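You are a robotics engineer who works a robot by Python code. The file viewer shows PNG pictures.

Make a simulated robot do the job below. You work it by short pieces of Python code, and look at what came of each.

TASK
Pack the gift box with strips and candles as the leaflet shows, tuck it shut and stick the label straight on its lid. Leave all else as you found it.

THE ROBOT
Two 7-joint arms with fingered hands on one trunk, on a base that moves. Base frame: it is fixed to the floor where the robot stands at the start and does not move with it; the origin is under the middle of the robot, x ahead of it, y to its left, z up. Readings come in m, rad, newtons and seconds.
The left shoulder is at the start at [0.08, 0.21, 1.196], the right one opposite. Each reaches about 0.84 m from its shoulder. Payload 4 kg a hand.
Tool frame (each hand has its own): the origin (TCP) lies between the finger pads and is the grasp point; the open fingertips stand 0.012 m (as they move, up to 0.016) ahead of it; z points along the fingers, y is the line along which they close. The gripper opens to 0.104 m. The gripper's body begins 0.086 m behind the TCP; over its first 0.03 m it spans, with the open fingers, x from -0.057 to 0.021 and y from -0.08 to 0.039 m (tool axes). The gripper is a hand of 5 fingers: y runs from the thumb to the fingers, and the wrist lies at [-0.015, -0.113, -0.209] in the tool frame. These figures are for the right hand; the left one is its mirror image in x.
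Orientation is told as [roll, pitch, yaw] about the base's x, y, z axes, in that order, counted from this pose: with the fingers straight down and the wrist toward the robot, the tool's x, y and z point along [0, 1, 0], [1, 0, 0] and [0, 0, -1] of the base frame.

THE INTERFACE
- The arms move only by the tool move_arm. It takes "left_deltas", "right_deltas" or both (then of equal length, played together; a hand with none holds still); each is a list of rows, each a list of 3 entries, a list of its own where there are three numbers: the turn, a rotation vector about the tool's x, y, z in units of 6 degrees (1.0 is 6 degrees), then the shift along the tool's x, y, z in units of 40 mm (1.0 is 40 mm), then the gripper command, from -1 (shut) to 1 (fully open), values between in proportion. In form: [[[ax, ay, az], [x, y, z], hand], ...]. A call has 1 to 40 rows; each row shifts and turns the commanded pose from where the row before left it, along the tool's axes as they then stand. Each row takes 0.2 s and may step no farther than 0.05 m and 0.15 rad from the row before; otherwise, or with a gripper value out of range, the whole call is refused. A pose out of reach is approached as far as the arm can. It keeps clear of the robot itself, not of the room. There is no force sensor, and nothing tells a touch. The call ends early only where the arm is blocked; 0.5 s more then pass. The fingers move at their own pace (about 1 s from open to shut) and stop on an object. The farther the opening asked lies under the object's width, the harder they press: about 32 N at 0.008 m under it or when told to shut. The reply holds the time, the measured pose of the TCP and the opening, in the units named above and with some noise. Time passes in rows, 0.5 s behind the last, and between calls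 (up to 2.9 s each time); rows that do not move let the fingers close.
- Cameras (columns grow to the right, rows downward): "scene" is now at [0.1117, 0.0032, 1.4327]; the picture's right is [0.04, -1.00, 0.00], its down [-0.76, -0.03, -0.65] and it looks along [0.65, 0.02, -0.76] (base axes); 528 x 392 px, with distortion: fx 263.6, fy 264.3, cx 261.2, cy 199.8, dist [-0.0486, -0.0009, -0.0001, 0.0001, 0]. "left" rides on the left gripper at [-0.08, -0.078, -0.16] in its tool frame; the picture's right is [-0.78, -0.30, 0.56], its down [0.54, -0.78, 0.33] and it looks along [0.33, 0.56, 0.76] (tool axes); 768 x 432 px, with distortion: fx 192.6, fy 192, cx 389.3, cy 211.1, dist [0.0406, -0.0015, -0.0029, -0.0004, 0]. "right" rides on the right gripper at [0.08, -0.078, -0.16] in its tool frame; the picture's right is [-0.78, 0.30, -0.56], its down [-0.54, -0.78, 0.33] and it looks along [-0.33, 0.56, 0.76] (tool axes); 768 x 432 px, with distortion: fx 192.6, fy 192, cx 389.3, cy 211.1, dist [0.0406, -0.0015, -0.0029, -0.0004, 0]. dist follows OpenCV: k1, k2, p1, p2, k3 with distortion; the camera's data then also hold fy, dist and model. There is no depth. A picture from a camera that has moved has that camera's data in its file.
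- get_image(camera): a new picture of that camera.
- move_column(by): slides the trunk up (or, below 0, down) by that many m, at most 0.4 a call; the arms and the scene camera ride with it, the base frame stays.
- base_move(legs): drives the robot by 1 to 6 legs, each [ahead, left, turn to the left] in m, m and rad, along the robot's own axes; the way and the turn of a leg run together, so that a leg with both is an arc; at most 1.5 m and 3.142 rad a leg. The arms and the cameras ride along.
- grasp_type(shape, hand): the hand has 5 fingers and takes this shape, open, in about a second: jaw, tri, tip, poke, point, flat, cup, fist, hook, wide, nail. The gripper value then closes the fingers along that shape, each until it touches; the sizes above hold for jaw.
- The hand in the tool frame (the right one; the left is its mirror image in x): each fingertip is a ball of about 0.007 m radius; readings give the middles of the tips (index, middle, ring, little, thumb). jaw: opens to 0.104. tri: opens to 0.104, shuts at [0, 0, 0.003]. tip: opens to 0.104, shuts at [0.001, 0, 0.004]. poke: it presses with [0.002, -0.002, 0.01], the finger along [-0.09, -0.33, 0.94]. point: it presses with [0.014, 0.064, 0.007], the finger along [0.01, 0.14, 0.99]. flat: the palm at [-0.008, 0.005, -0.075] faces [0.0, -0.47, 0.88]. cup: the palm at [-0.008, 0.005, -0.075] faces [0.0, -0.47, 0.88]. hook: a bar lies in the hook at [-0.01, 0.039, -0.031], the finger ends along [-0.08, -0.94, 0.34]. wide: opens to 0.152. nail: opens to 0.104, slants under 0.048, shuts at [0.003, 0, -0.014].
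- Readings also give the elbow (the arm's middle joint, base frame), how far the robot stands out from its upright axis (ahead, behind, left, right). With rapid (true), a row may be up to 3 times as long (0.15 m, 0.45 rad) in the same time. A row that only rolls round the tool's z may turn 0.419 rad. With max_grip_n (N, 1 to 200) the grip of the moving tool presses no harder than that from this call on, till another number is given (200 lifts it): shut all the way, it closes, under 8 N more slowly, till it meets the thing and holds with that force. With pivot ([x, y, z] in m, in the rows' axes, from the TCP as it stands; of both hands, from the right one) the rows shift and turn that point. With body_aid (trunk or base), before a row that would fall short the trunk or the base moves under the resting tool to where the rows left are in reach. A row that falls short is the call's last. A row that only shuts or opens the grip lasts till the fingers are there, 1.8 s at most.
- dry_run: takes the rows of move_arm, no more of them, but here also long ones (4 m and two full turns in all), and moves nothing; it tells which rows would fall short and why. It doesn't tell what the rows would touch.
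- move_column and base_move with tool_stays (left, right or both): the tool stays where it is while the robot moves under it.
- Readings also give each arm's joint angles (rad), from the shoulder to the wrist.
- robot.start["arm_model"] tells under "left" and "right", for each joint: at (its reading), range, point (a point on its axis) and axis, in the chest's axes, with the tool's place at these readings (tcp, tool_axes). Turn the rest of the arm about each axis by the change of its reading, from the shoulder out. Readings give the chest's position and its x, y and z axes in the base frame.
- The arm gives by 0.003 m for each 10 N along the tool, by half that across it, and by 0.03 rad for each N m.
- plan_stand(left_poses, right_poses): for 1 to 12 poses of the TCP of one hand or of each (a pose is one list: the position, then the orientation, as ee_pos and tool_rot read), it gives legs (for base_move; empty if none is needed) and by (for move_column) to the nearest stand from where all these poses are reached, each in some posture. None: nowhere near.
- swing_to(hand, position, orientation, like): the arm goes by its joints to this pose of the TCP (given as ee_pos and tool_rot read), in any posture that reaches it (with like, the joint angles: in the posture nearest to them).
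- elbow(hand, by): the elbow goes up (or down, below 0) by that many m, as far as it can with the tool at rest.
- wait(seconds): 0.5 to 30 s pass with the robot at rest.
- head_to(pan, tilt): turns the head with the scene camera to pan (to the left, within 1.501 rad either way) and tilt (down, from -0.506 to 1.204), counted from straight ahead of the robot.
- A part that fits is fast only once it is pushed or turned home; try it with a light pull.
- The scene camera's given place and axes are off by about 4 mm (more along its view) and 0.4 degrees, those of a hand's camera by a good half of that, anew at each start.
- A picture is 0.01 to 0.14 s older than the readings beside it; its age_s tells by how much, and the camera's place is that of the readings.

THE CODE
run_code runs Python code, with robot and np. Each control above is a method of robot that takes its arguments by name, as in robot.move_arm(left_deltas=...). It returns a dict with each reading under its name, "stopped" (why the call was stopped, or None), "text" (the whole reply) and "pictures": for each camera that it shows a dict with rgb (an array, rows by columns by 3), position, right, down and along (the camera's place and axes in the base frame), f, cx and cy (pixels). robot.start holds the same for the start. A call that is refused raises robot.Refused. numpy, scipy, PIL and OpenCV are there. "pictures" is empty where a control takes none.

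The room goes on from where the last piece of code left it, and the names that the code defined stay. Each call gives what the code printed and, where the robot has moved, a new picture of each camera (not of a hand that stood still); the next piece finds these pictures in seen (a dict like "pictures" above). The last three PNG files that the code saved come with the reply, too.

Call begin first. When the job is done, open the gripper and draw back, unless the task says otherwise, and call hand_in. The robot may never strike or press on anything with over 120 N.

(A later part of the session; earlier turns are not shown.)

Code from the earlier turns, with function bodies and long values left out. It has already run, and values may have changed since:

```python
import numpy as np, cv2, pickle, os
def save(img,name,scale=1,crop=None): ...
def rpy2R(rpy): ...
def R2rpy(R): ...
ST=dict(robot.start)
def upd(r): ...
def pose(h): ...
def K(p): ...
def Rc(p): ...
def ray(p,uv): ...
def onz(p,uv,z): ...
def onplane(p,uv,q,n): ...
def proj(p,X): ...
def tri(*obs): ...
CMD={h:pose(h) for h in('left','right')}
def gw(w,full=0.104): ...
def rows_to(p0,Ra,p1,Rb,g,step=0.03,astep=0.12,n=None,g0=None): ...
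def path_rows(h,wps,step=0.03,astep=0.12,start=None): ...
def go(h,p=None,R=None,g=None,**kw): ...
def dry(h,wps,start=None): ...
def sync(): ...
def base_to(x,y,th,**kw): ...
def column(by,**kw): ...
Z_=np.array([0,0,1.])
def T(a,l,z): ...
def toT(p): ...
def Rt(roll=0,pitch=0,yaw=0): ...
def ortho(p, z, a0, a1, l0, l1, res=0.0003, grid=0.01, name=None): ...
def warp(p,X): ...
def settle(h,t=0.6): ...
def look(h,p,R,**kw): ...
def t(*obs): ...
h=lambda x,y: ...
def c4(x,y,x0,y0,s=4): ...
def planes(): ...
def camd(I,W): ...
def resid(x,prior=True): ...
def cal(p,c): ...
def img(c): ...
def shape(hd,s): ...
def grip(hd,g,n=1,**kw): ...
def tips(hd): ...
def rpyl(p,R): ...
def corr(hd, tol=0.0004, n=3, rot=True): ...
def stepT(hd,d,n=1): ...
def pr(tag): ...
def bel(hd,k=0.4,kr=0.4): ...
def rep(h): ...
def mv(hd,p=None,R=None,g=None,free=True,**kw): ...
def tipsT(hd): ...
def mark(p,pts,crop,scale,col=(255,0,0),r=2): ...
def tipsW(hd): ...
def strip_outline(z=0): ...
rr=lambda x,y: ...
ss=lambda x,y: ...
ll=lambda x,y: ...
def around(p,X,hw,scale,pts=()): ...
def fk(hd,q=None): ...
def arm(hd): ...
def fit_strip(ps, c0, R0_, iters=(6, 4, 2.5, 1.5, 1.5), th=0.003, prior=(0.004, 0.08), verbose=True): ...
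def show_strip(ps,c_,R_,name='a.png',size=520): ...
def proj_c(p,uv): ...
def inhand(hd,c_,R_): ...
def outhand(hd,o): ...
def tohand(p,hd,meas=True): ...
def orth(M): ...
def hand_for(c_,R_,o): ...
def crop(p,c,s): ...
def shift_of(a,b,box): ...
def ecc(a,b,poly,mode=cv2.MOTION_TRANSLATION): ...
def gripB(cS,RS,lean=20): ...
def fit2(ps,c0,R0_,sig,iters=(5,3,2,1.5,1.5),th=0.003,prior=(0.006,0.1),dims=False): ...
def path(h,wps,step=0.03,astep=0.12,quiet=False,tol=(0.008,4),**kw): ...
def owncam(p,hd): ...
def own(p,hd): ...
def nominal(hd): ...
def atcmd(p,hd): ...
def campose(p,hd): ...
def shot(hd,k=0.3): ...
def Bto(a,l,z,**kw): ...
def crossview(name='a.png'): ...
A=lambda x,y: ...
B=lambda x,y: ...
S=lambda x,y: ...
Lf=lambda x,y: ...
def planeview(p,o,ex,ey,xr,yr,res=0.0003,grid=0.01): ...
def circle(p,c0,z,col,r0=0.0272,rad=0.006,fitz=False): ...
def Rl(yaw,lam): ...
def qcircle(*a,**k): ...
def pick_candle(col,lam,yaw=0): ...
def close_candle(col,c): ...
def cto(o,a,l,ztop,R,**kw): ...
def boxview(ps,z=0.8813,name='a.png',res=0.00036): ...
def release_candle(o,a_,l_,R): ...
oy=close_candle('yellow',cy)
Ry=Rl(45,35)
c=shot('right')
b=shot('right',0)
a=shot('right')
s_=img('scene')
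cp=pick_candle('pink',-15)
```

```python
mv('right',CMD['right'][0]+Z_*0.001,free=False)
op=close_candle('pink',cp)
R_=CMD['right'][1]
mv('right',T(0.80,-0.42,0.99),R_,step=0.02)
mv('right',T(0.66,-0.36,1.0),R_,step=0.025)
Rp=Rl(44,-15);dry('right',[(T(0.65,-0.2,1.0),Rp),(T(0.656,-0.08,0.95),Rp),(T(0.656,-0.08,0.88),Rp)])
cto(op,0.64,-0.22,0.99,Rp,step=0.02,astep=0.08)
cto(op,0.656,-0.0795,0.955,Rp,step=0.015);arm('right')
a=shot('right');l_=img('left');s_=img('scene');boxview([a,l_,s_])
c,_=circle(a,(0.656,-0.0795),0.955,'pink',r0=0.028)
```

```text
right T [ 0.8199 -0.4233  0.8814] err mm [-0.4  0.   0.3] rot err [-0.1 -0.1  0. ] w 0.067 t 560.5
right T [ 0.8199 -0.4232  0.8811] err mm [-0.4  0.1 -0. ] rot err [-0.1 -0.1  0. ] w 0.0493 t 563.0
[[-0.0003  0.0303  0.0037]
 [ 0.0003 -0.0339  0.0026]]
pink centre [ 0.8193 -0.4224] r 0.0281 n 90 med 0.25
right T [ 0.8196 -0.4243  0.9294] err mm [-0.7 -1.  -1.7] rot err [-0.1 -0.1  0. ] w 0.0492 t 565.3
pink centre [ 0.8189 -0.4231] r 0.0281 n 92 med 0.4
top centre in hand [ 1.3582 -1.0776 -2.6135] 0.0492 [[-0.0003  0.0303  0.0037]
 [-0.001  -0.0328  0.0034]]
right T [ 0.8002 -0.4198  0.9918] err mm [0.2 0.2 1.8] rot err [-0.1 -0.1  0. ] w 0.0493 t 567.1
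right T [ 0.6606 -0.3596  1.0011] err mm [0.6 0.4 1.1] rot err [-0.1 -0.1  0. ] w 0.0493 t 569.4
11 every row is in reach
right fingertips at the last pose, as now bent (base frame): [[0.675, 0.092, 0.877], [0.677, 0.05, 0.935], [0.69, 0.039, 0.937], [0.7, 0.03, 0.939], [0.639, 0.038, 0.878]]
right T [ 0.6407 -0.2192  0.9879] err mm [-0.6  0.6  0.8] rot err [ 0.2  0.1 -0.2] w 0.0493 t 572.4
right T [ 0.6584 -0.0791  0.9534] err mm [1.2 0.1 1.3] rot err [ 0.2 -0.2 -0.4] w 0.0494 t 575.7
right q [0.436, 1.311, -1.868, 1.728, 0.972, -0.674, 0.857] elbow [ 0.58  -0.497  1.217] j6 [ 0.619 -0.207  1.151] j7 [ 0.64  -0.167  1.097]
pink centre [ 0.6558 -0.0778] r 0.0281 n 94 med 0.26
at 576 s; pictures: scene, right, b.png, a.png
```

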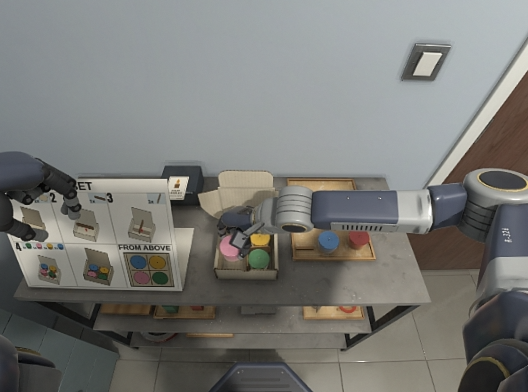

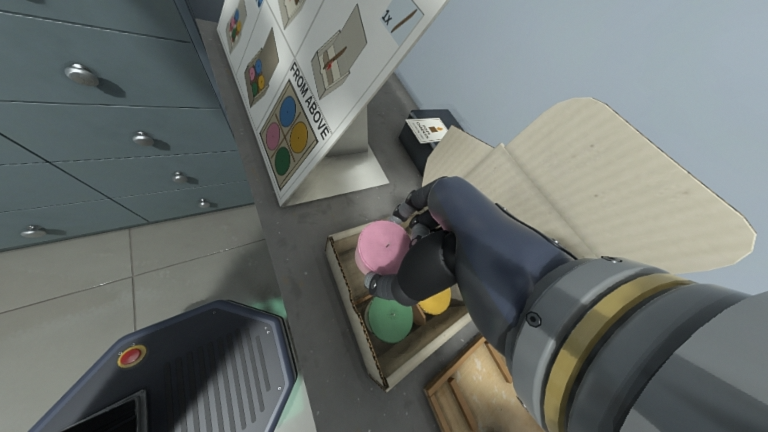

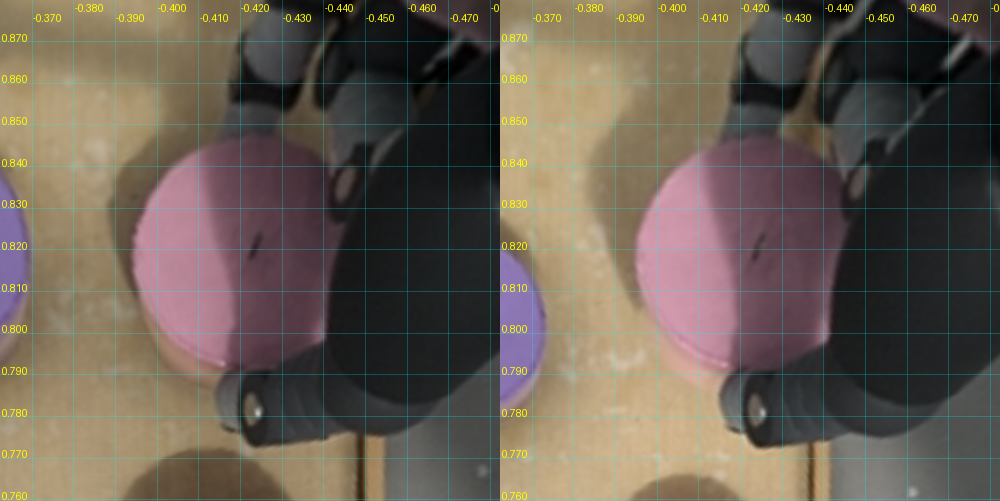

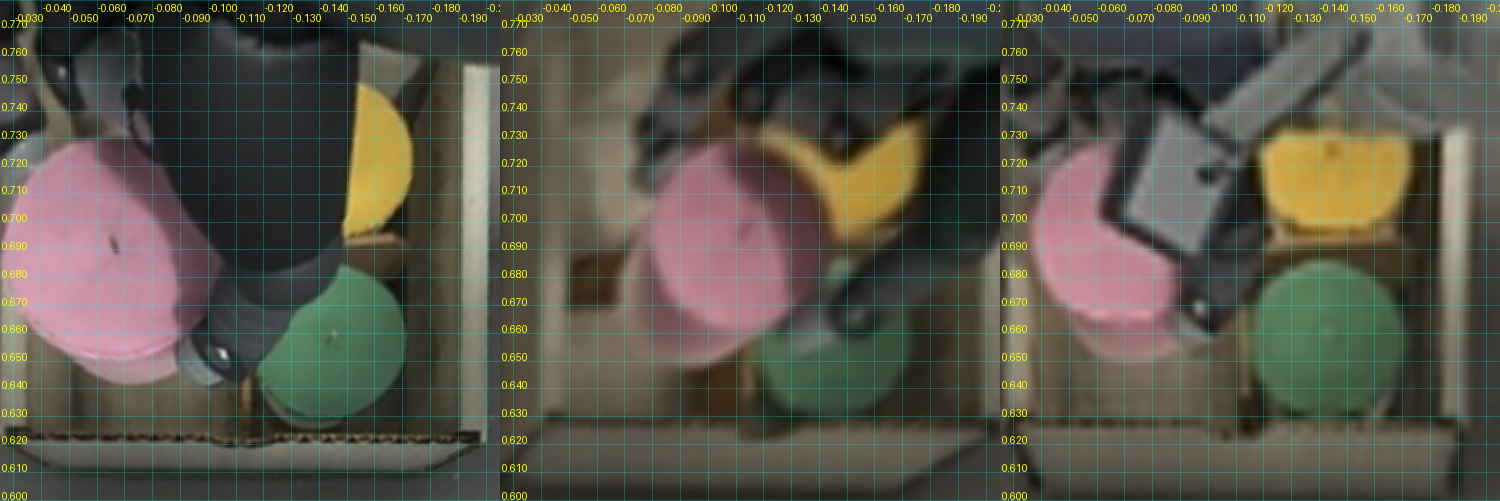

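```python
ims=[]
for a_,l_,z in((0.654,-0.079,0.925),(0.654,-0.079,0.900),(0.661,-0.080,0.900),(0.6575,-0.080,0.895),(0.6575,-0.080,0.8845)):
    cto(op,a_,l_,z,Rp,step=0.005 if a_<0.66 else 0.002,free=z>0.91);a=shot('right',0);ims.append(a);print(tips('right')[[0,4]].ravel()*1000)
boxview([ims[1],ims[2],ims[4]]);boxview([img('left'),img('scene')],name='b.png')
```

```text
right T [ 0.6559 -0.0801  0.9213] err mm [ 0.7 -1.4 -0.8] rot err [ 0.  -0.   0.2] w 0.0493 t 577.9
[  1.5  32.    4.6   0.  -33.    3. ]
right T [ 0.6562 -0.0782  0.8981] err mm [1.  0.5 1. ] rot err [ 0.1 -0.1  0.2] w 0.0493 t 579.8
[  1.5  32.    4.6   0.  -33.    3. ]
right T [ 0.6633 -0.0796  0.8975] err mm [1.1 0.1 0.4] rot err [ 0.1 -0.1  0.2] w 0.0487 t 581.4
[ -1.   32.5   3.6   1.  -33.    2.7]
right T [ 0.6597 -0.0794  0.8945] err mm [0.9 0.4 2.4] rot err [0.1 0.1 0.2] w 0.0485 t 583.0
[  0.4  32.5   4.3  -1.3 -33.1   3.3]
right T [ 0.6591 -0.0767  0.8929] err mm [ 0.4  3.  11.3] rot err [ 1.3 -0.8  0.3] w 0.049 t 583.9
Traceback (most recent call last):
  File "code82", line 4, in <module>
    cto(op,a_,l_,z,Rp,step=0.005 if a_<0.66 else 0.002,free=z>0.91);a=shot('right',0);ims.append(a);print(tips('right')[[0,4]].ravel()*1000)
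    ~~~^^^^^^^^^^^^^^^^^^^^^^^^^^^^^^^^^^^^^^^^^^^^^^^^^^^^^^^^^^^^
  File "code71", line 2, in cto
    def cto(o,a,l,ztop,R,**kw): return mv('right',T(a,l,ztop)-R@o,R,**kw)
                                       ~~^^^^^^^^^^^^^^^^^^^^^^^^^^^^^^^^
  File "code20", line 9, in mv
    r=path(hd,[(p,R,g)],quiet=True,**kw);upd(robot.wait(seconds=0.5));rep(hd)
  File "code51", line 13, in path
    rep(h);raise RuntimeError('far from the aim')
           ^^^^^^^^^^^^^^^^^^^^^^^^^^^^^^^^^^^^^^
RuntimeError: far from the aim
at 584 s; pictures: scene, right
```

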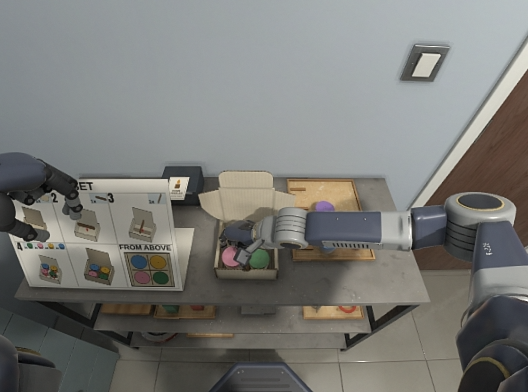

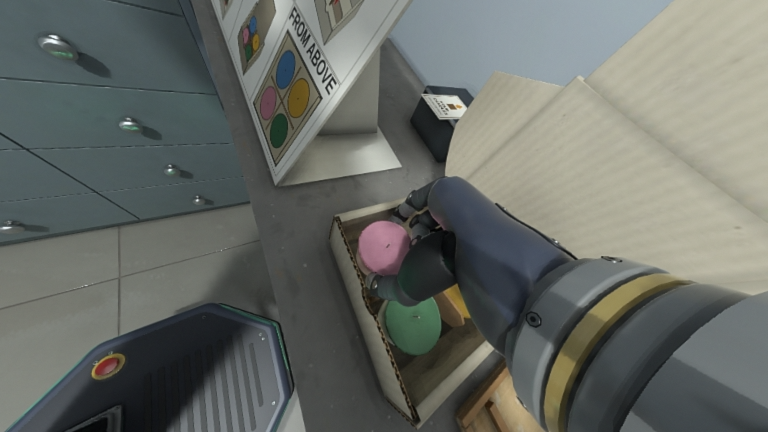

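```python
a=img('right');l_=img('left');s_=img('scene');print(tips('right')*1000);print(tipsT('right'))
cto(op,0.6575,-0.080,0.899,Rp,step=0.005,free=False);b=shot('right',0)
save(np.hstack([crop(a,(320,170,470,340),4),crop(b,(320,170,470,340),4)]),'a.png')
save(np.hstack([around(l_,T(0.68,-0.1,0.9),45,8),around(s_,T(0.68,-0.1,0.9),45,8)]),'b.png')
save(np.hstack([ortho(p,0.905,0.60,0.78,-0.205,-0.025,res=0.00036) for p in (a,b,l_)]),'c.png')
```

```text
[[  1.   30.5   4.2]
 [ -9.1  -1.3 -59.7]
 [-24.6  -4.2 -65.4]
 [-37.4  -6.2 -70.6]
 [  0.4 -33.4   2.5]]
[[ 0.6796 -0.0538  0.8899]
 [ 0.6744 -0.0962  0.948 ]
 [ 0.6838 -0.11    0.9493]
 [ 0.6919 -0.1212  0.9509]
 [ 0.6346 -0.0992  0.8897]]
right T [ 0.6589 -0.081   0.8964] err mm [ 0.2 -1.3  0.3] rot err [-0.4  0.4  0.2] w 0.0482 t 585.3
at 585 s; pictures: scene, right, a.png, b.png, c.png
```

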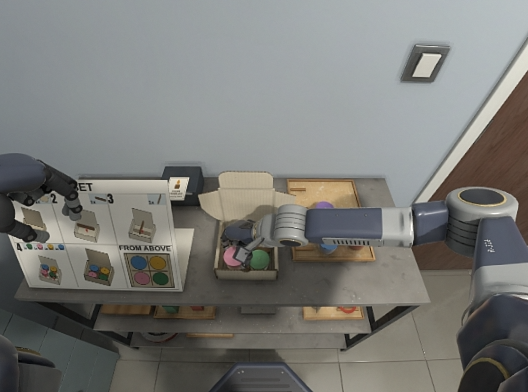

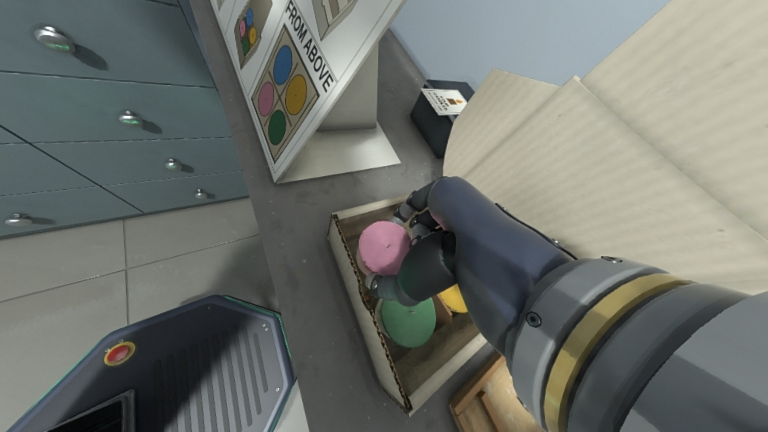

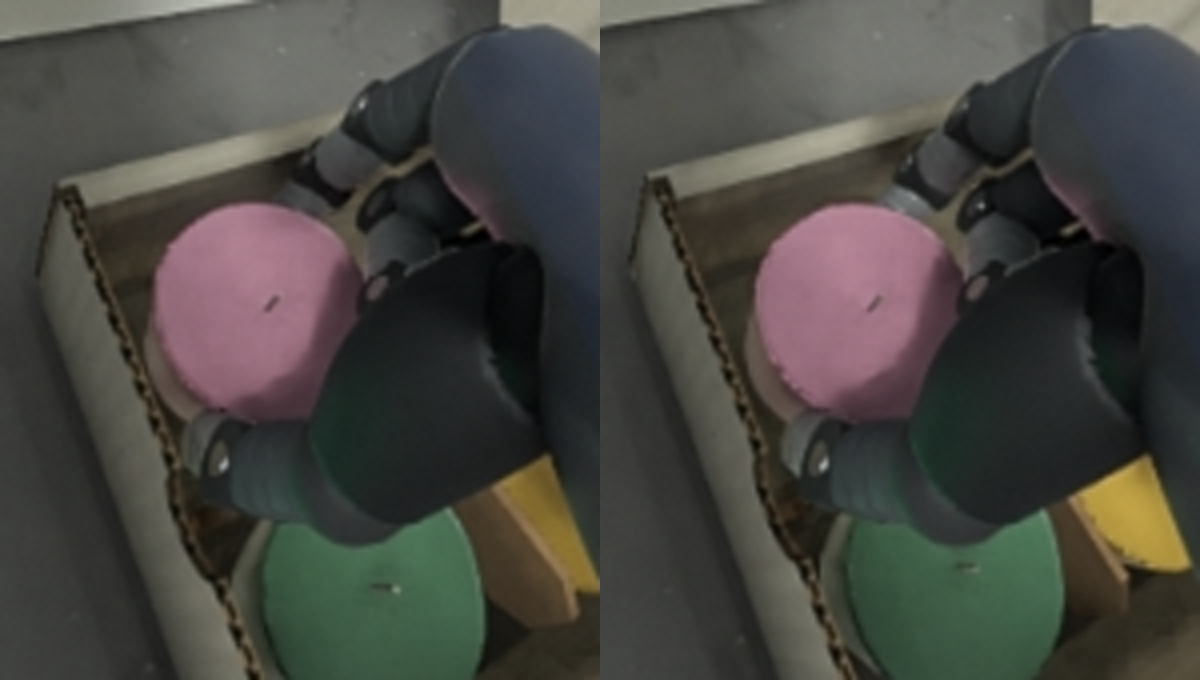

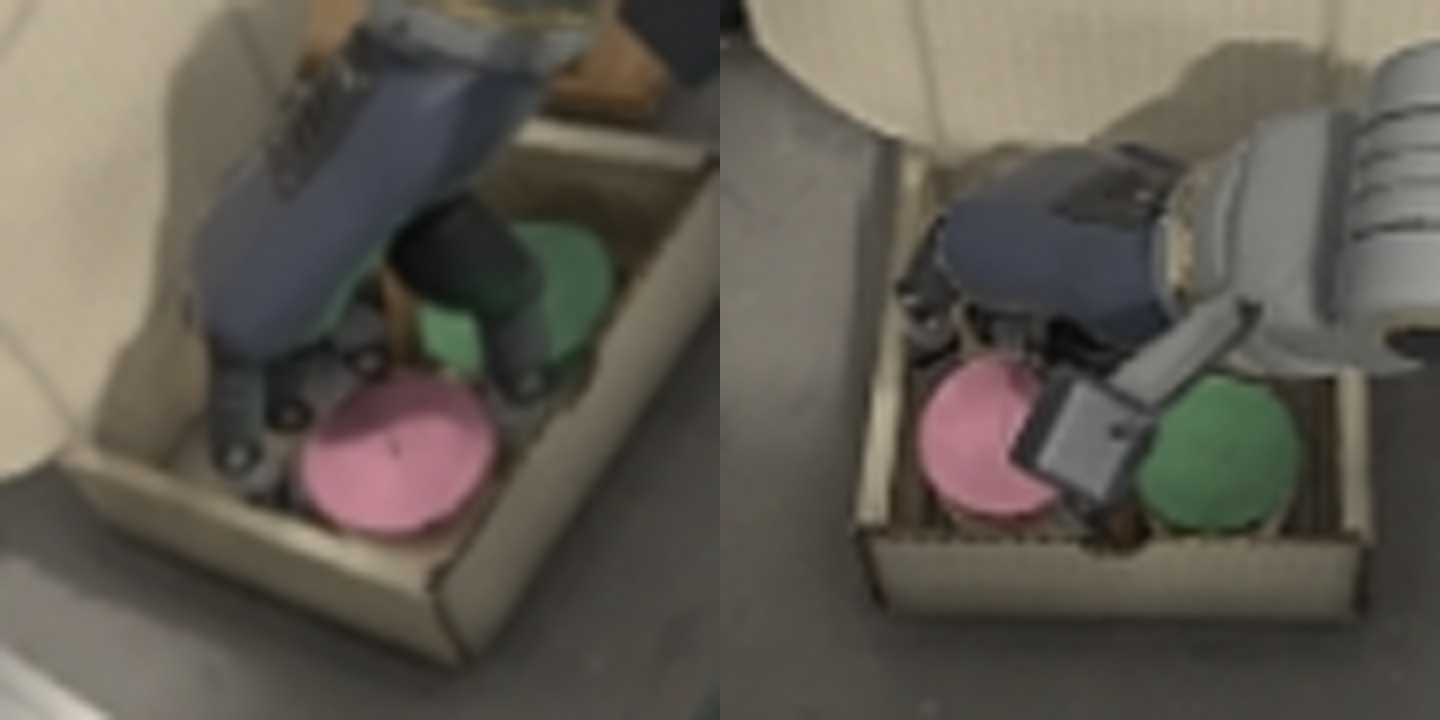

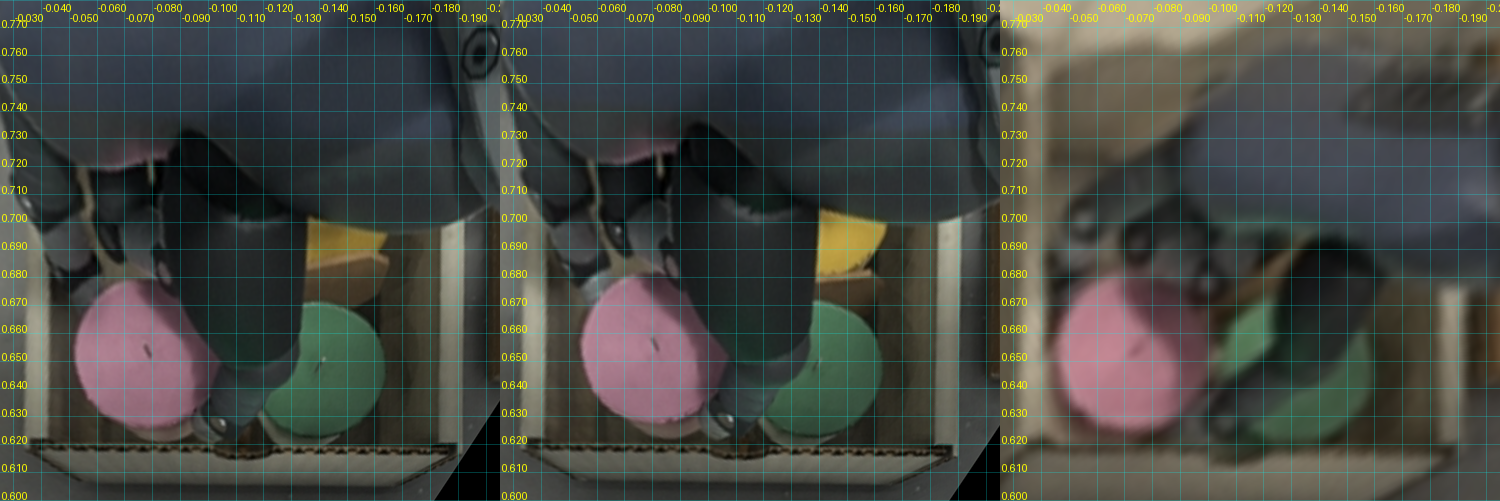

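```python
Rp=Rl(42,-15)
cto(op,0.6565,-0.0825,0.899,Rp,step=0.002,free=False)
def feel_down(o,a_,l_,R,z0,z1,dz=0.002,lim=0.0018):
    z=z0
    while z>z1+1e-6:
        z=max(z1,z-dz);path('right',[(T(a_,l_,z)-R@o,R)],quiet=True);upd(robot.wait(seconds=0.5))
        e=(toT(pose('right')[0]-CMD['right'][0])+toT(campose(img('right'),'right')[0]-CMD['right'][0]))/2
        print(round(z,4),(e*1000).round(1),(tips('right')[[0,4]].ravel()*1000).round(1))
        if e[2]>lim: return z+e[2],False
    return z,True
zz,ok=feel_down(op,0.6565,-0.0825,Rp,0.899,0.884)
b=shot('right',0);save(np.hstack([crop(b,(320,170,470,340),4),cv2.resize(around(img('left'),T(0.68,-0.1,0.9),45,8),(680,680))]),'a.png');print(zz,ok)
```

```text
right T [ 0.6587 -0.0822  0.8981] err mm [1. 0. 2.] rot err [-0.4  0.1  0.1] w 0.0486 t 586.6
0.897 [ 0.4 -0.9  1. ] [  0.5  30.5   3.7  -2.5 -32.6   2.7]
0.895 [ 0.7 -0.8  1.7] [  0.5  30.5   3.7   0.1 -33.1   3.7]
0.893 [ 0.4 -0.3  0.1] [  0.5  30.5   3.7   0.1 -33.1   3.7]
0.891 [ 0.6 -0.6  0.9] [  0.5  30.5   3.7   0.1 -33.1   3.7]
0.889 [0.7 0.8 1.6] [  0.5  30.5   3.7   0.1 -33.1   3.7]
0.887 [1.  0.5 0.9] [  0.5  30.5   3.7   0.1 -33.1   3.7]
0.885 [ 0.5 -0.2  1.1] [  0.5  30.5   3.7   0.1 -33.1   3.7]
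0.884 [0.5 0.2 1.1] [  0.5  30.5   3.7  -2.2 -32.6   3.1]
0.884 True
at 595 s; pictures: scene, right, a.png
```

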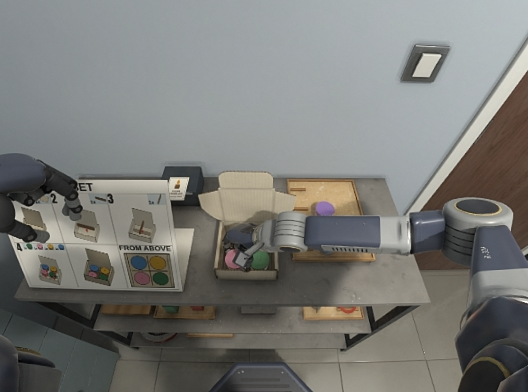

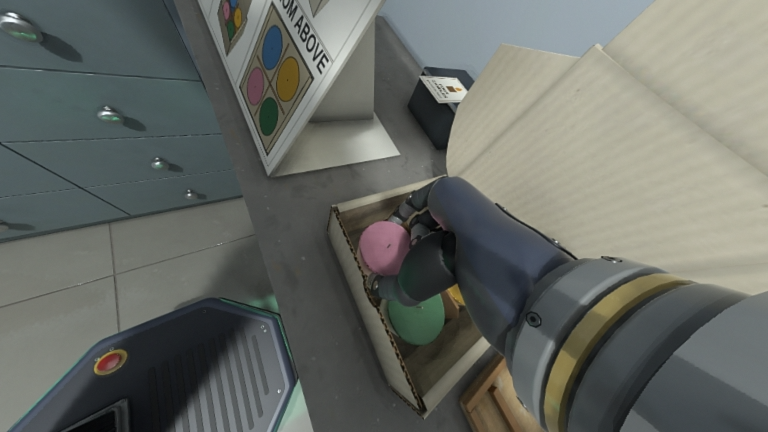

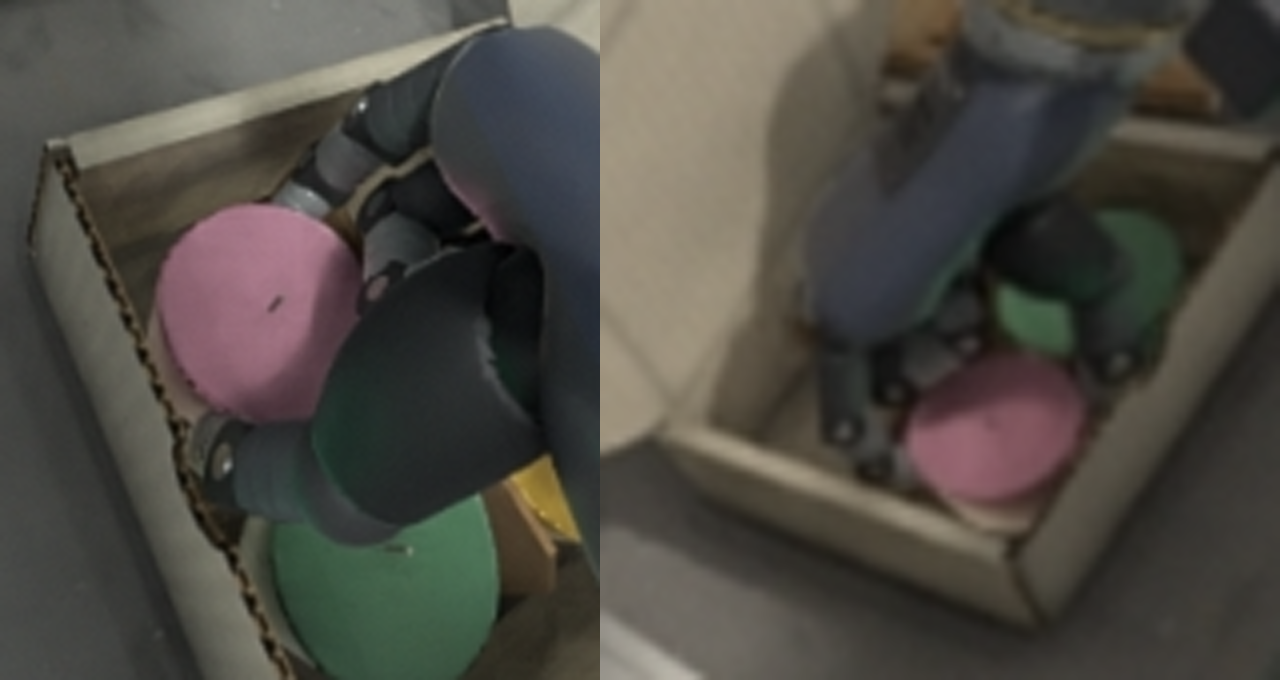

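```python
grip('right',gw(0.0570),3);print(ST['right_gripper_width'],tips('right')[[0,4]].ravel()*1000);a=shot('right',0)
cto(op,0.6565,-0.0825,0.90,Rp,step=0.004,free=False);b=shot('right',0)
cto(op,0.65,-0.085,0.98,Rp,step=0.015)
mv('right',T(0.66,-0.20,1.01),Rt(yaw=20),gw(0.072),step=0.02,astep=0.1);c=shot('right')
boxview([a,b,c]);circle(c,(0.6575,-0.1448),0.881,'green',r0=0.028);circle(c,(0.7265,-0.146),0.881,'yellow',r0=0.028);circle(c,(0.6565,-0.082),0.881,'pink',r0=0.028)
```

```text
0.0573 [ -0.3  34.2   3.6  -1.4 -36.4   3.6]
right T [ 0.6578 -0.0816  0.8974] err mm [0.1 0.6 0.3] rot err [-0.4  0.1  0.2] w 0.0579 t 597.6
right T [ 0.6514 -0.0826  0.9784] err mm [0.1 2.1 1.3] rot err [-0.4  0.1  0.2] w 0.0579 t 600.4
right T [ 0.6617 -0.1995  1.0121] err mm [1.7 0.5 2.1] rot err [0.1 0.  0.2] w 0.0724 t 602.7
green centre [ 0.658  -0.1426] r 0.028 n 115 med 0.37
yellow centre [ 0.7243 -0.1453] r 0.0283 n 120 med 0.36
pink centre [ 0.6575 -0.0826] r 0.0279 n 119 med 0.28
at 603 s; pictures: scene, right, a.png
```

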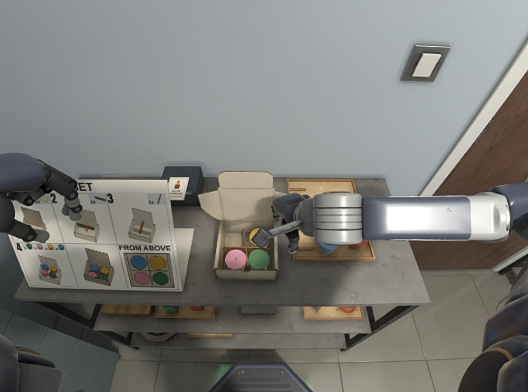

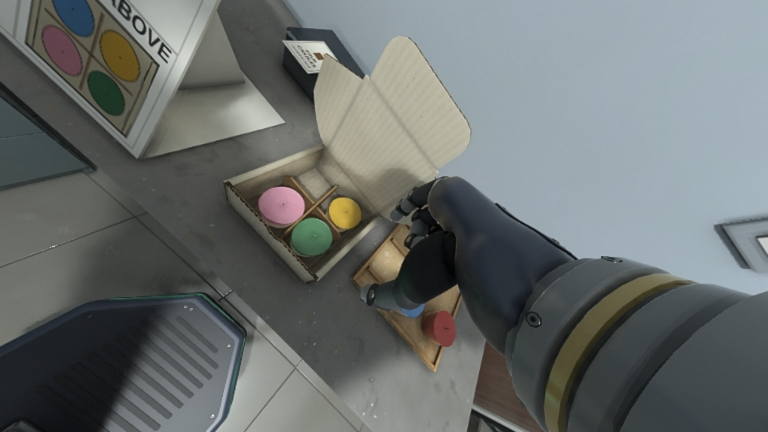

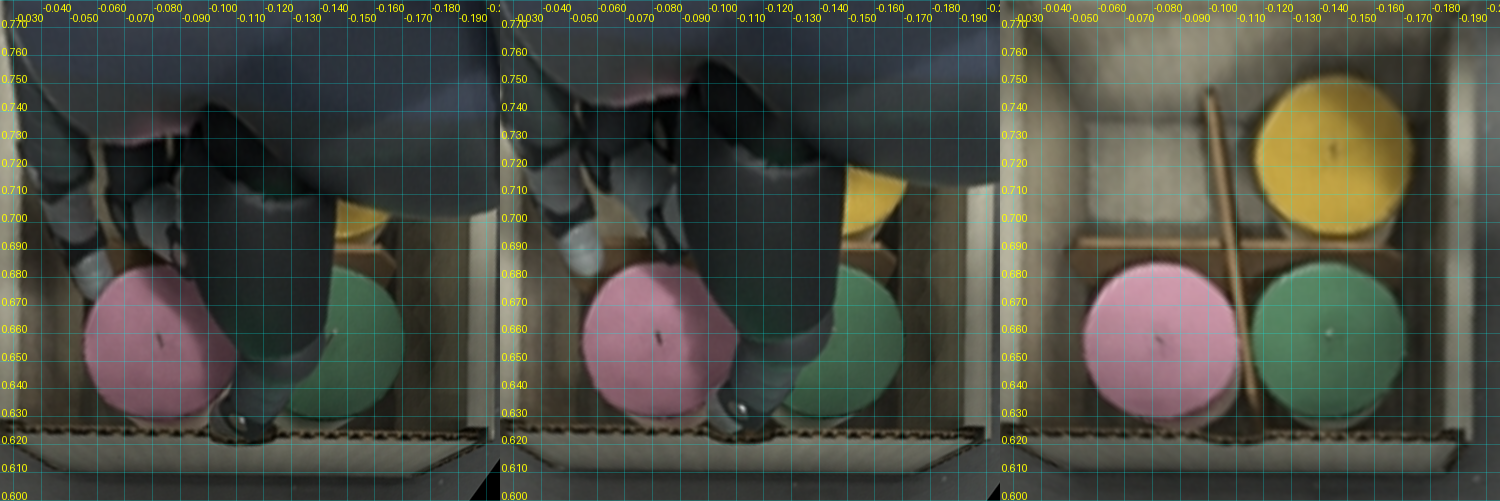

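```python
shape('right','poke');print(tips('right'),ST['right_gripper_width'])
Rk=Rt(pitch=-20,yaw=10);tk=tips('right')[0]
def poke_to(hd,pt,R,tk,**kw): return mv(hd,T(*pt)-R@tk,R,**kw)
poke_to('right',(0.715,-0.082,0.95),Rk,tk,step=0.02)
poke_to('right',(0.722,-0.085,0.872),Rk,tk,step=0.01);print(tipsT('right'))
poke_to('right',(0.722,-0.1052,0.872),Rk,tk,step=0.002,free=False);a=shot('right',0)
poke_to('right',(0.722,-0.095,0.875),Rk,tk,step=0.004,free=False)
poke_to('right',(0.715,-0.09,0.96),Rk,tk,step=0.015)
mv('right',T(0.66,-0.20,1.01),Rt(yaw=20),step=0.02,astep=0.1);c=shot('right')
boxview([a,c,img('scene')])
```

```text
[[ 0.0013  0.0067  0.0052]
 [-0.0091 -0.0034 -0.0421]
 [-0.0254 -0.007  -0.0489]
 [-0.038  -0.0092 -0.0557]
 [ 0.0125  0.0024 -0.0394]] 0.0
right T [ 0.7072 -0.0839  0.9541] err mm [-0.1  0.8  1.5] rot err [ 0.1  0.2 -0.1] w 0.0 t 606.7
right T [ 0.7145 -0.0886  0.8739] err mm [ 0.2 -1.  -0.7] rot err [-0.1 -0.2 -0. ] w 0.0 t 609.9
[[ 0.7143 -0.0857  0.8714]
 [ 0.6968 -0.1001  0.9173]
 [ 0.6938 -0.1178  0.9242]
 [ 0.6924 -0.1304  0.9285]
 [ 0.6962 -0.0851  0.9122]]
right T [ 0.7151 -0.1099  0.8751] err mm [ 0.8 -2.   0.5] rot err [-0.1 -0.2 -0. ] w 0.0 t 612.9
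right T [ 0.7158 -0.0976  0.8777] err mm [1.6 0.  0.1] rot err [-0.1 -0.2 -0. ] w 0.0 t 614.3
right T [ 0.7086 -0.0945  0.9635] err mm [ 1.4 -1.8  0.9] rot err [-0.1 -0.2 -0. ] w 0.0 t 616.4
right T [ 0.6595 -0.2014  1.0086] err mm [-0.5 -1.4 -1.4] rot err [ 0.3  0.2 -0. ] w 0.0 t 618.8
at 619 s; pictures: scene, right, a.png
```

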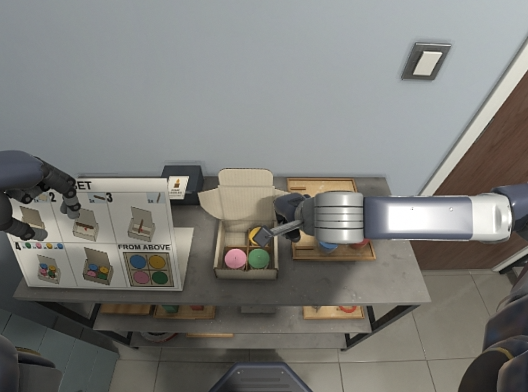

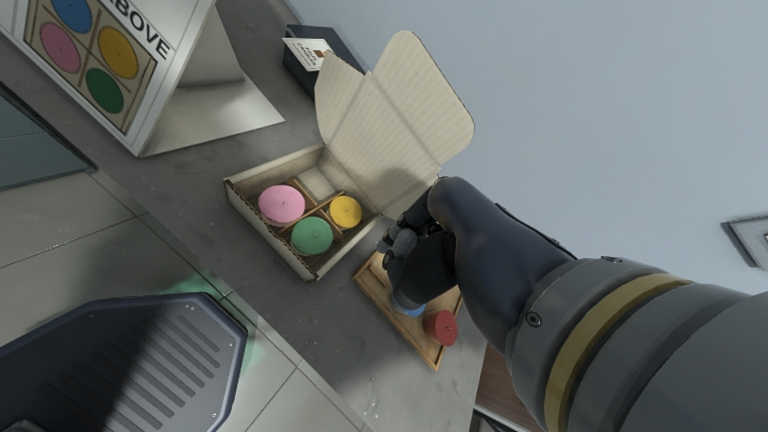

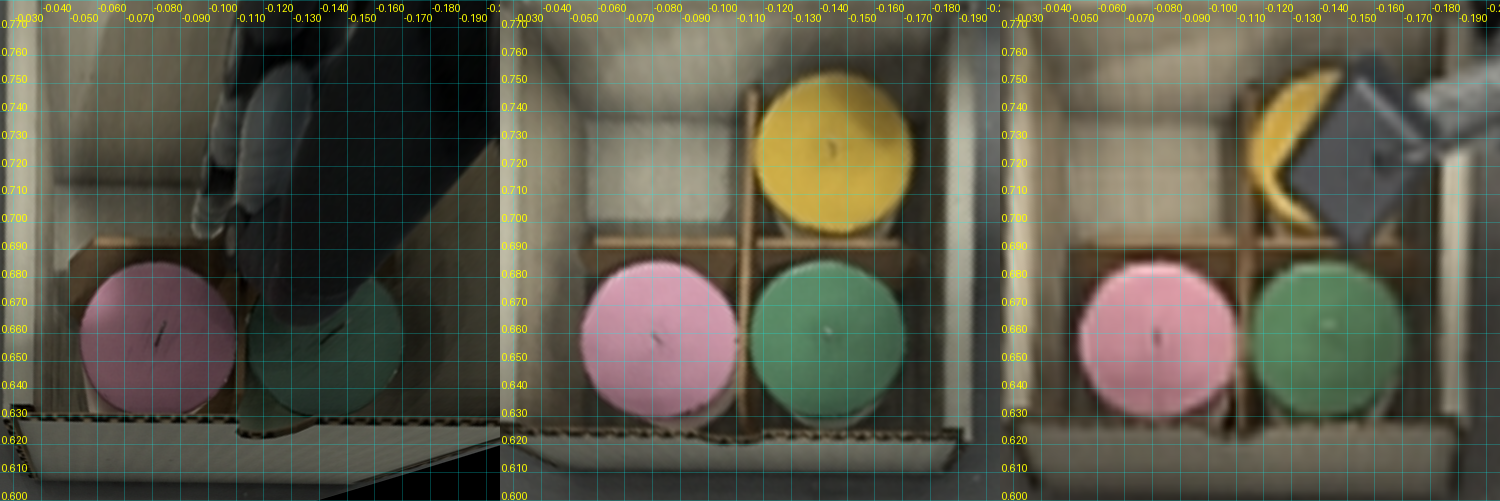

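```python
shape('right','tip')
Rb=Rl(-47,-30)
dry('right',[(T(0.69,-0.32,1.0),Rb),(T(0.7135,-0.336,0.88),Rb),(T(0.7135,-0.336,1.0),Rb),(T(0.66,-0.2,1.0),Rb),(T(0.72,-0.08,0.96),Rb),(T(0.7255,-0.08,0.88),Rb)])
mv('right',T(0.68,-0.32,1.01),Rb,gw(0.072),step=0.02,astep=0.1);arm('right')
cb=pick_candle('blue',-30,-47)
```

```text
23 every row is in reach
right fingertips at the last pose, as now bent (base frame): [[0.772, 0.049, 0.877], [0.706, 0.055, 0.916], [0.692, 0.042, 0.916], [0.683, 0.032, 0.914], [0.678, 0.113, 0.878]]
right T [ 0.6778 -0.3196  1.0103] err mm [-2.2  0.4  0.3] rot err [-0.  -0.2  0.2] w 0.0736 t 623.8
right q [1.115, 1.03, -1.894, 2.262, 0.157, -1.552, 2.155] elbow [ 0.421 -0.601  1.137] j6 [ 0.513 -0.318  1.184] j7 [ 0.563 -0.33   1.135]
right T [ 0.7128 -0.3363  1.0024] err mm [ 0.6  0.9 -0.6] rot err [ 0.  -0.  -0.1] w 0.0736 t 625.3
right T [ 0.7112 -0.3365  0.9528] err mm [-1.   0.7 -0.2] rot err [ 0. -0. -0.] w 0.0736 t 626.6
blue centre [ 0.7137 -0.3339] r 0.0285 n 74 med 0.24
right T [ 0.7145 -0.3353  0.9121] err mm [ 2.  -0.2 -0.9] rot err [-0.  -0.1 -0.1] w 0.0736 t 628.0
blue centre [ 0.7132 -0.3334] r 0.0281 n 84 med 0.23
right T [ 0.7116 -0.3358  0.8794] err mm [-0.5 -1.  -0.6] rot err [-0.  -0.1 -0.1] w 0.0707 t 629.6
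[[ 0.7408 -0.365   0.8764]
 [ 0.6845 -0.3044  0.876 ]]
at 630 s; pictures: scene, right, a.png
```

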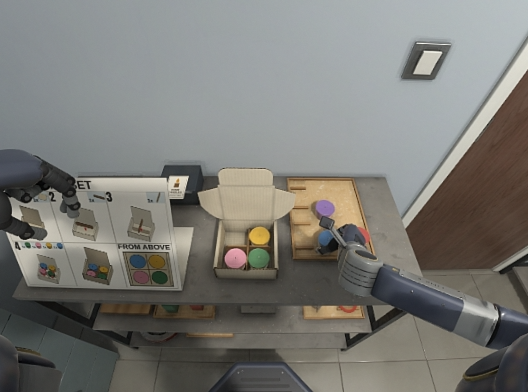

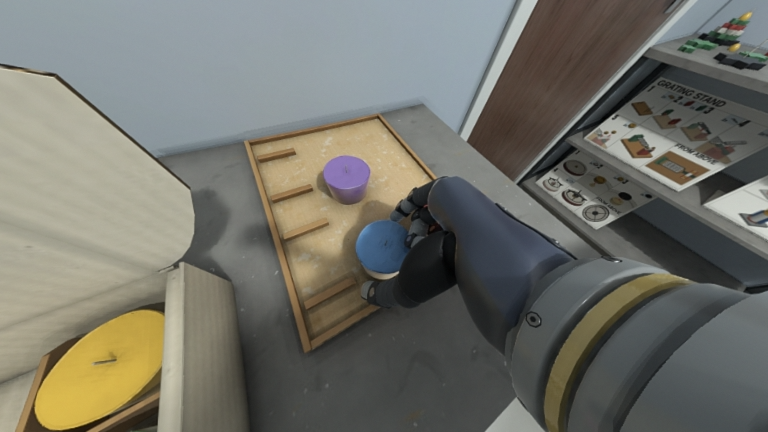

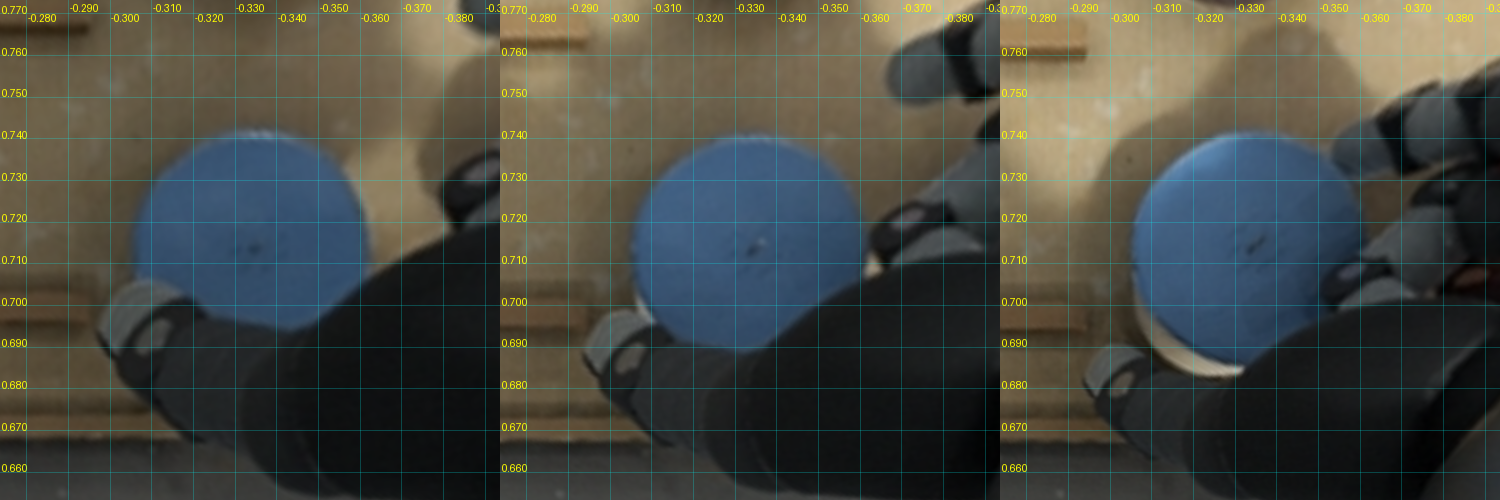

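```python
mv('right',CMD['right'][0]+Z_*0.001,free=False)
ob=close_candle('blue',cb)
mv('right',T(0.68,-0.32,0.99),Rb,step=0.02)
cto(ob,0.67,-0.12,0.98,Rb,step=0.02)
cto(ob,0.712,-0.0815,0.95,Rb,step=0.012);arm('right')
a=shot('right');l_=img('left');s_=img('scene');boxview([a,l_,s_])
c,_=circle(a,(0.712,-0.0815),0.95,'blue',r0=0.028)
```

```text
right T [ 0.7117 -0.3356  0.8816] err mm [-0.3 -0.2  0.8] rot err [-0. -0. -0.] w 0.0707 t 630.5
right T [ 0.7117 -0.3356  0.8814] err mm [-0.3 -0.2  0.6] rot err [-0. -0. -0.] w 0.0497 t 633.5
[[-0.0005  0.0315  0.0039]
 [-0.0001 -0.0346  0.0029]]
blue centre [ 0.7121 -0.3335] r 0.0284 n 93 med 0.22
right T [ 0.7117 -0.3362  0.9324] err mm [-0.3 -0.8  1.6] rot err [0.1 0.1 0. ] w 0.0497 t 636.1
blue centre [ 0.7121 -0.3339] r 0.0282 n 93 med 0.25
top centre in hand [ 2.8667 -1.2406 -2.0649] 0.0497 [[-0.0005  0.0315  0.0039]
 [-0.0001 -0.0346  0.0029]]
right T [ 0.6794 -0.3206  0.9904] err mm [-0.6 -0.6  0.4] rot err [ 0.  -0.  -0.2] w 0.0494 t 637.8
right T [ 0.6684 -0.1197  0.9763] err mm [-1.4  2.2 -0.5] rot err [-0.1  0.   0.3] w 0.0494 t 640.8
right T [ 0.7115 -0.0838  0.9466] err mm [-0.3 -0.4 -0.2] rot err [-0.   0.1  0.3] w 0.0489 t 643.1
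right q [0.007, 0.808, -1.45, 1.595, -0.007, -1.756, 2.368] elbow [ 0.539 -0.378  1.076] j6 [ 0.546 -0.08   1.121] j7 [ 0.595 -0.092  1.073]
blue centre [ 0.7123 -0.0815] r 0.0281 n 95 med 0.39
at 643 s; pictures: scene, right, b.png, a.png
```

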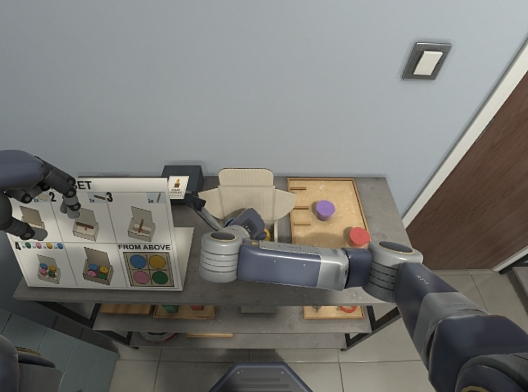

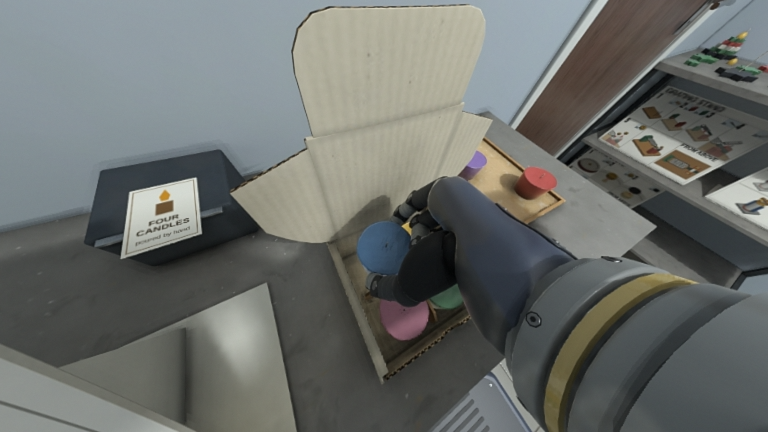

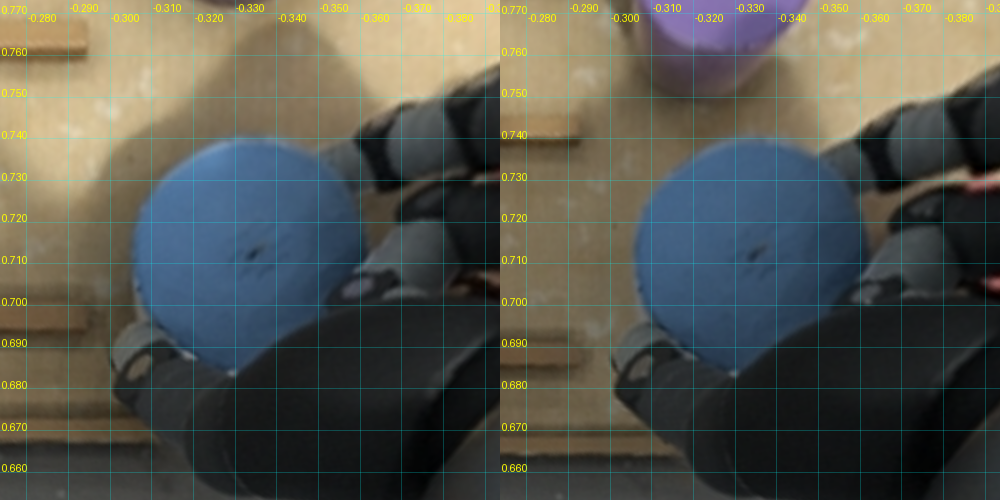

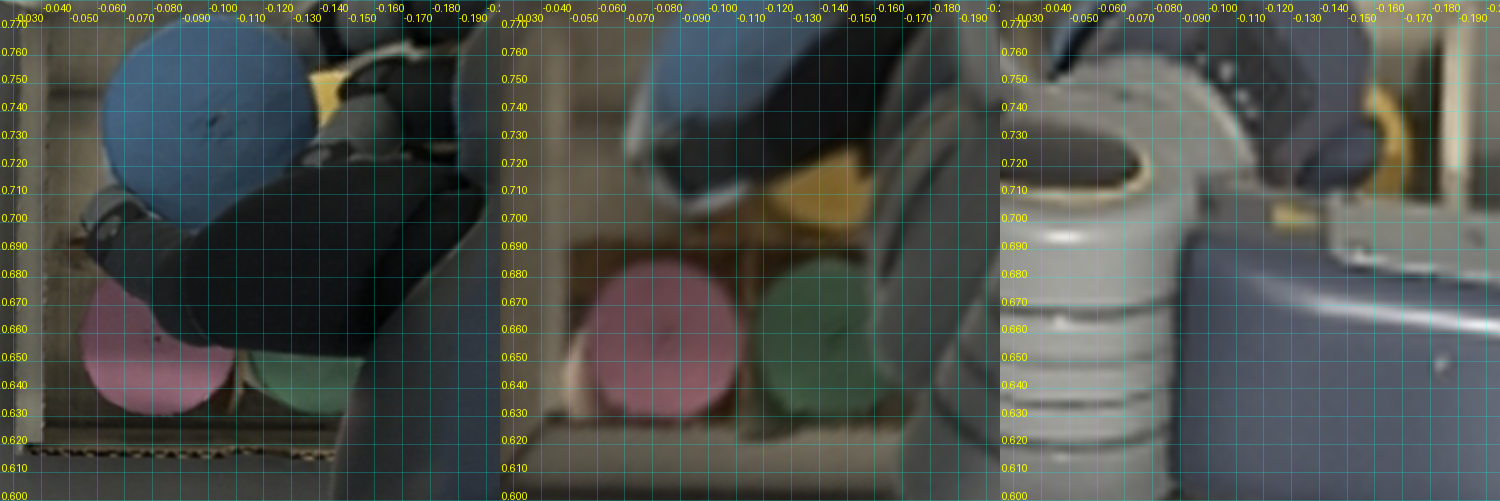

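```python
LBL=[a]
cto(ob,0.7255,-0.082,0.93,Rb,step=0.006)
cto(ob,0.7255,-0.082,0.924,Rb,step=0.006)
zz,ok=feel_down(ob,0.7255,-0.082,Rb,0.924,0.900,dz=0.004,lim=0.0022);print(zz,ok)
if ok: zz,ok=feel_down(ob,0.7255,-0.082,Rb,0.900,0.884,lim=0.002);print(zz,ok)
b=shot('right',0);LBL.append(b);boxview([b,img('left')])
```

```text
right T [ 0.7243 -0.0838  0.927 ] err mm [-0.9  0.1  0.2] rot err [-0.1  0.1 -0.1] w 0.0489 t 644.8
right T [ 0.725  -0.0849  0.9202] err mm [-0.3 -1.  -0.6] rot err [-0.1  0.1 -0.1] w 0.0489 t 645.9
0.92 [ 1.5 -0.3 -0. ] [ -0.5  31.5   3.9   0.5 -32.9   2.9]
0.916 [ 0.6 -0.2  0.5] [ -0.5  31.5   3.9   0.5 -32.9   2.9]
0.912 [ 0.4 -1.1  0.9] [ -0.5  31.5   3.9   0.5 -32.9   2.9]
0.908 [ 0.6 -0.9  0.1] [ -0.5  31.5   3.9   0.5 -32.9   2.9]
0.904 [ 0.7 -1.2  0.9] [ -0.5  31.5   3.9   0.5 -32.9   2.9]
0.9 [ 0.5 -1.9  1.5] [ -0.5  31.5   3.9   0.5 -32.9   2.9]
0.9 True
0.898 [ 0.7 -1.4  0.1] [ -0.5  31.5   3.9   0.5 -32.9   2.9]
0.896 [ 0.1 -0.6  0.7] [ -0.5  31.5   3.9   0.5 -32.9   2.9]
0.894 [ 1.  -1.9  0.8] [ -0.5  31.5   3.9   0.5 -32.9   2.9]
0.892 [ 0.7 -0.8  1.6] [ -0.5  31.5   3.9  -1.1 -33.3   3. ]
0.89 [ 0.4 -1.9  0.3] [ -0.5  31.5   3.9  -0.4 -33.1   2.9]
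0.888 [ 0.9 -1.1  0.1] [ -0.5  31.5   3.9  -0.4 -33.1   2.9]
0.886 [ 0.8 -1.7  0.8] [ -0.5  31.5   3.9  -0.4 -33.1   2.9]
0.884 [ 1.4 -1.2  0.7] [ -0.5  31.5   3.9  -0.4 -33.1   2.9]
0.884 True
at 661 s; pictures: scene, right, a.png
```

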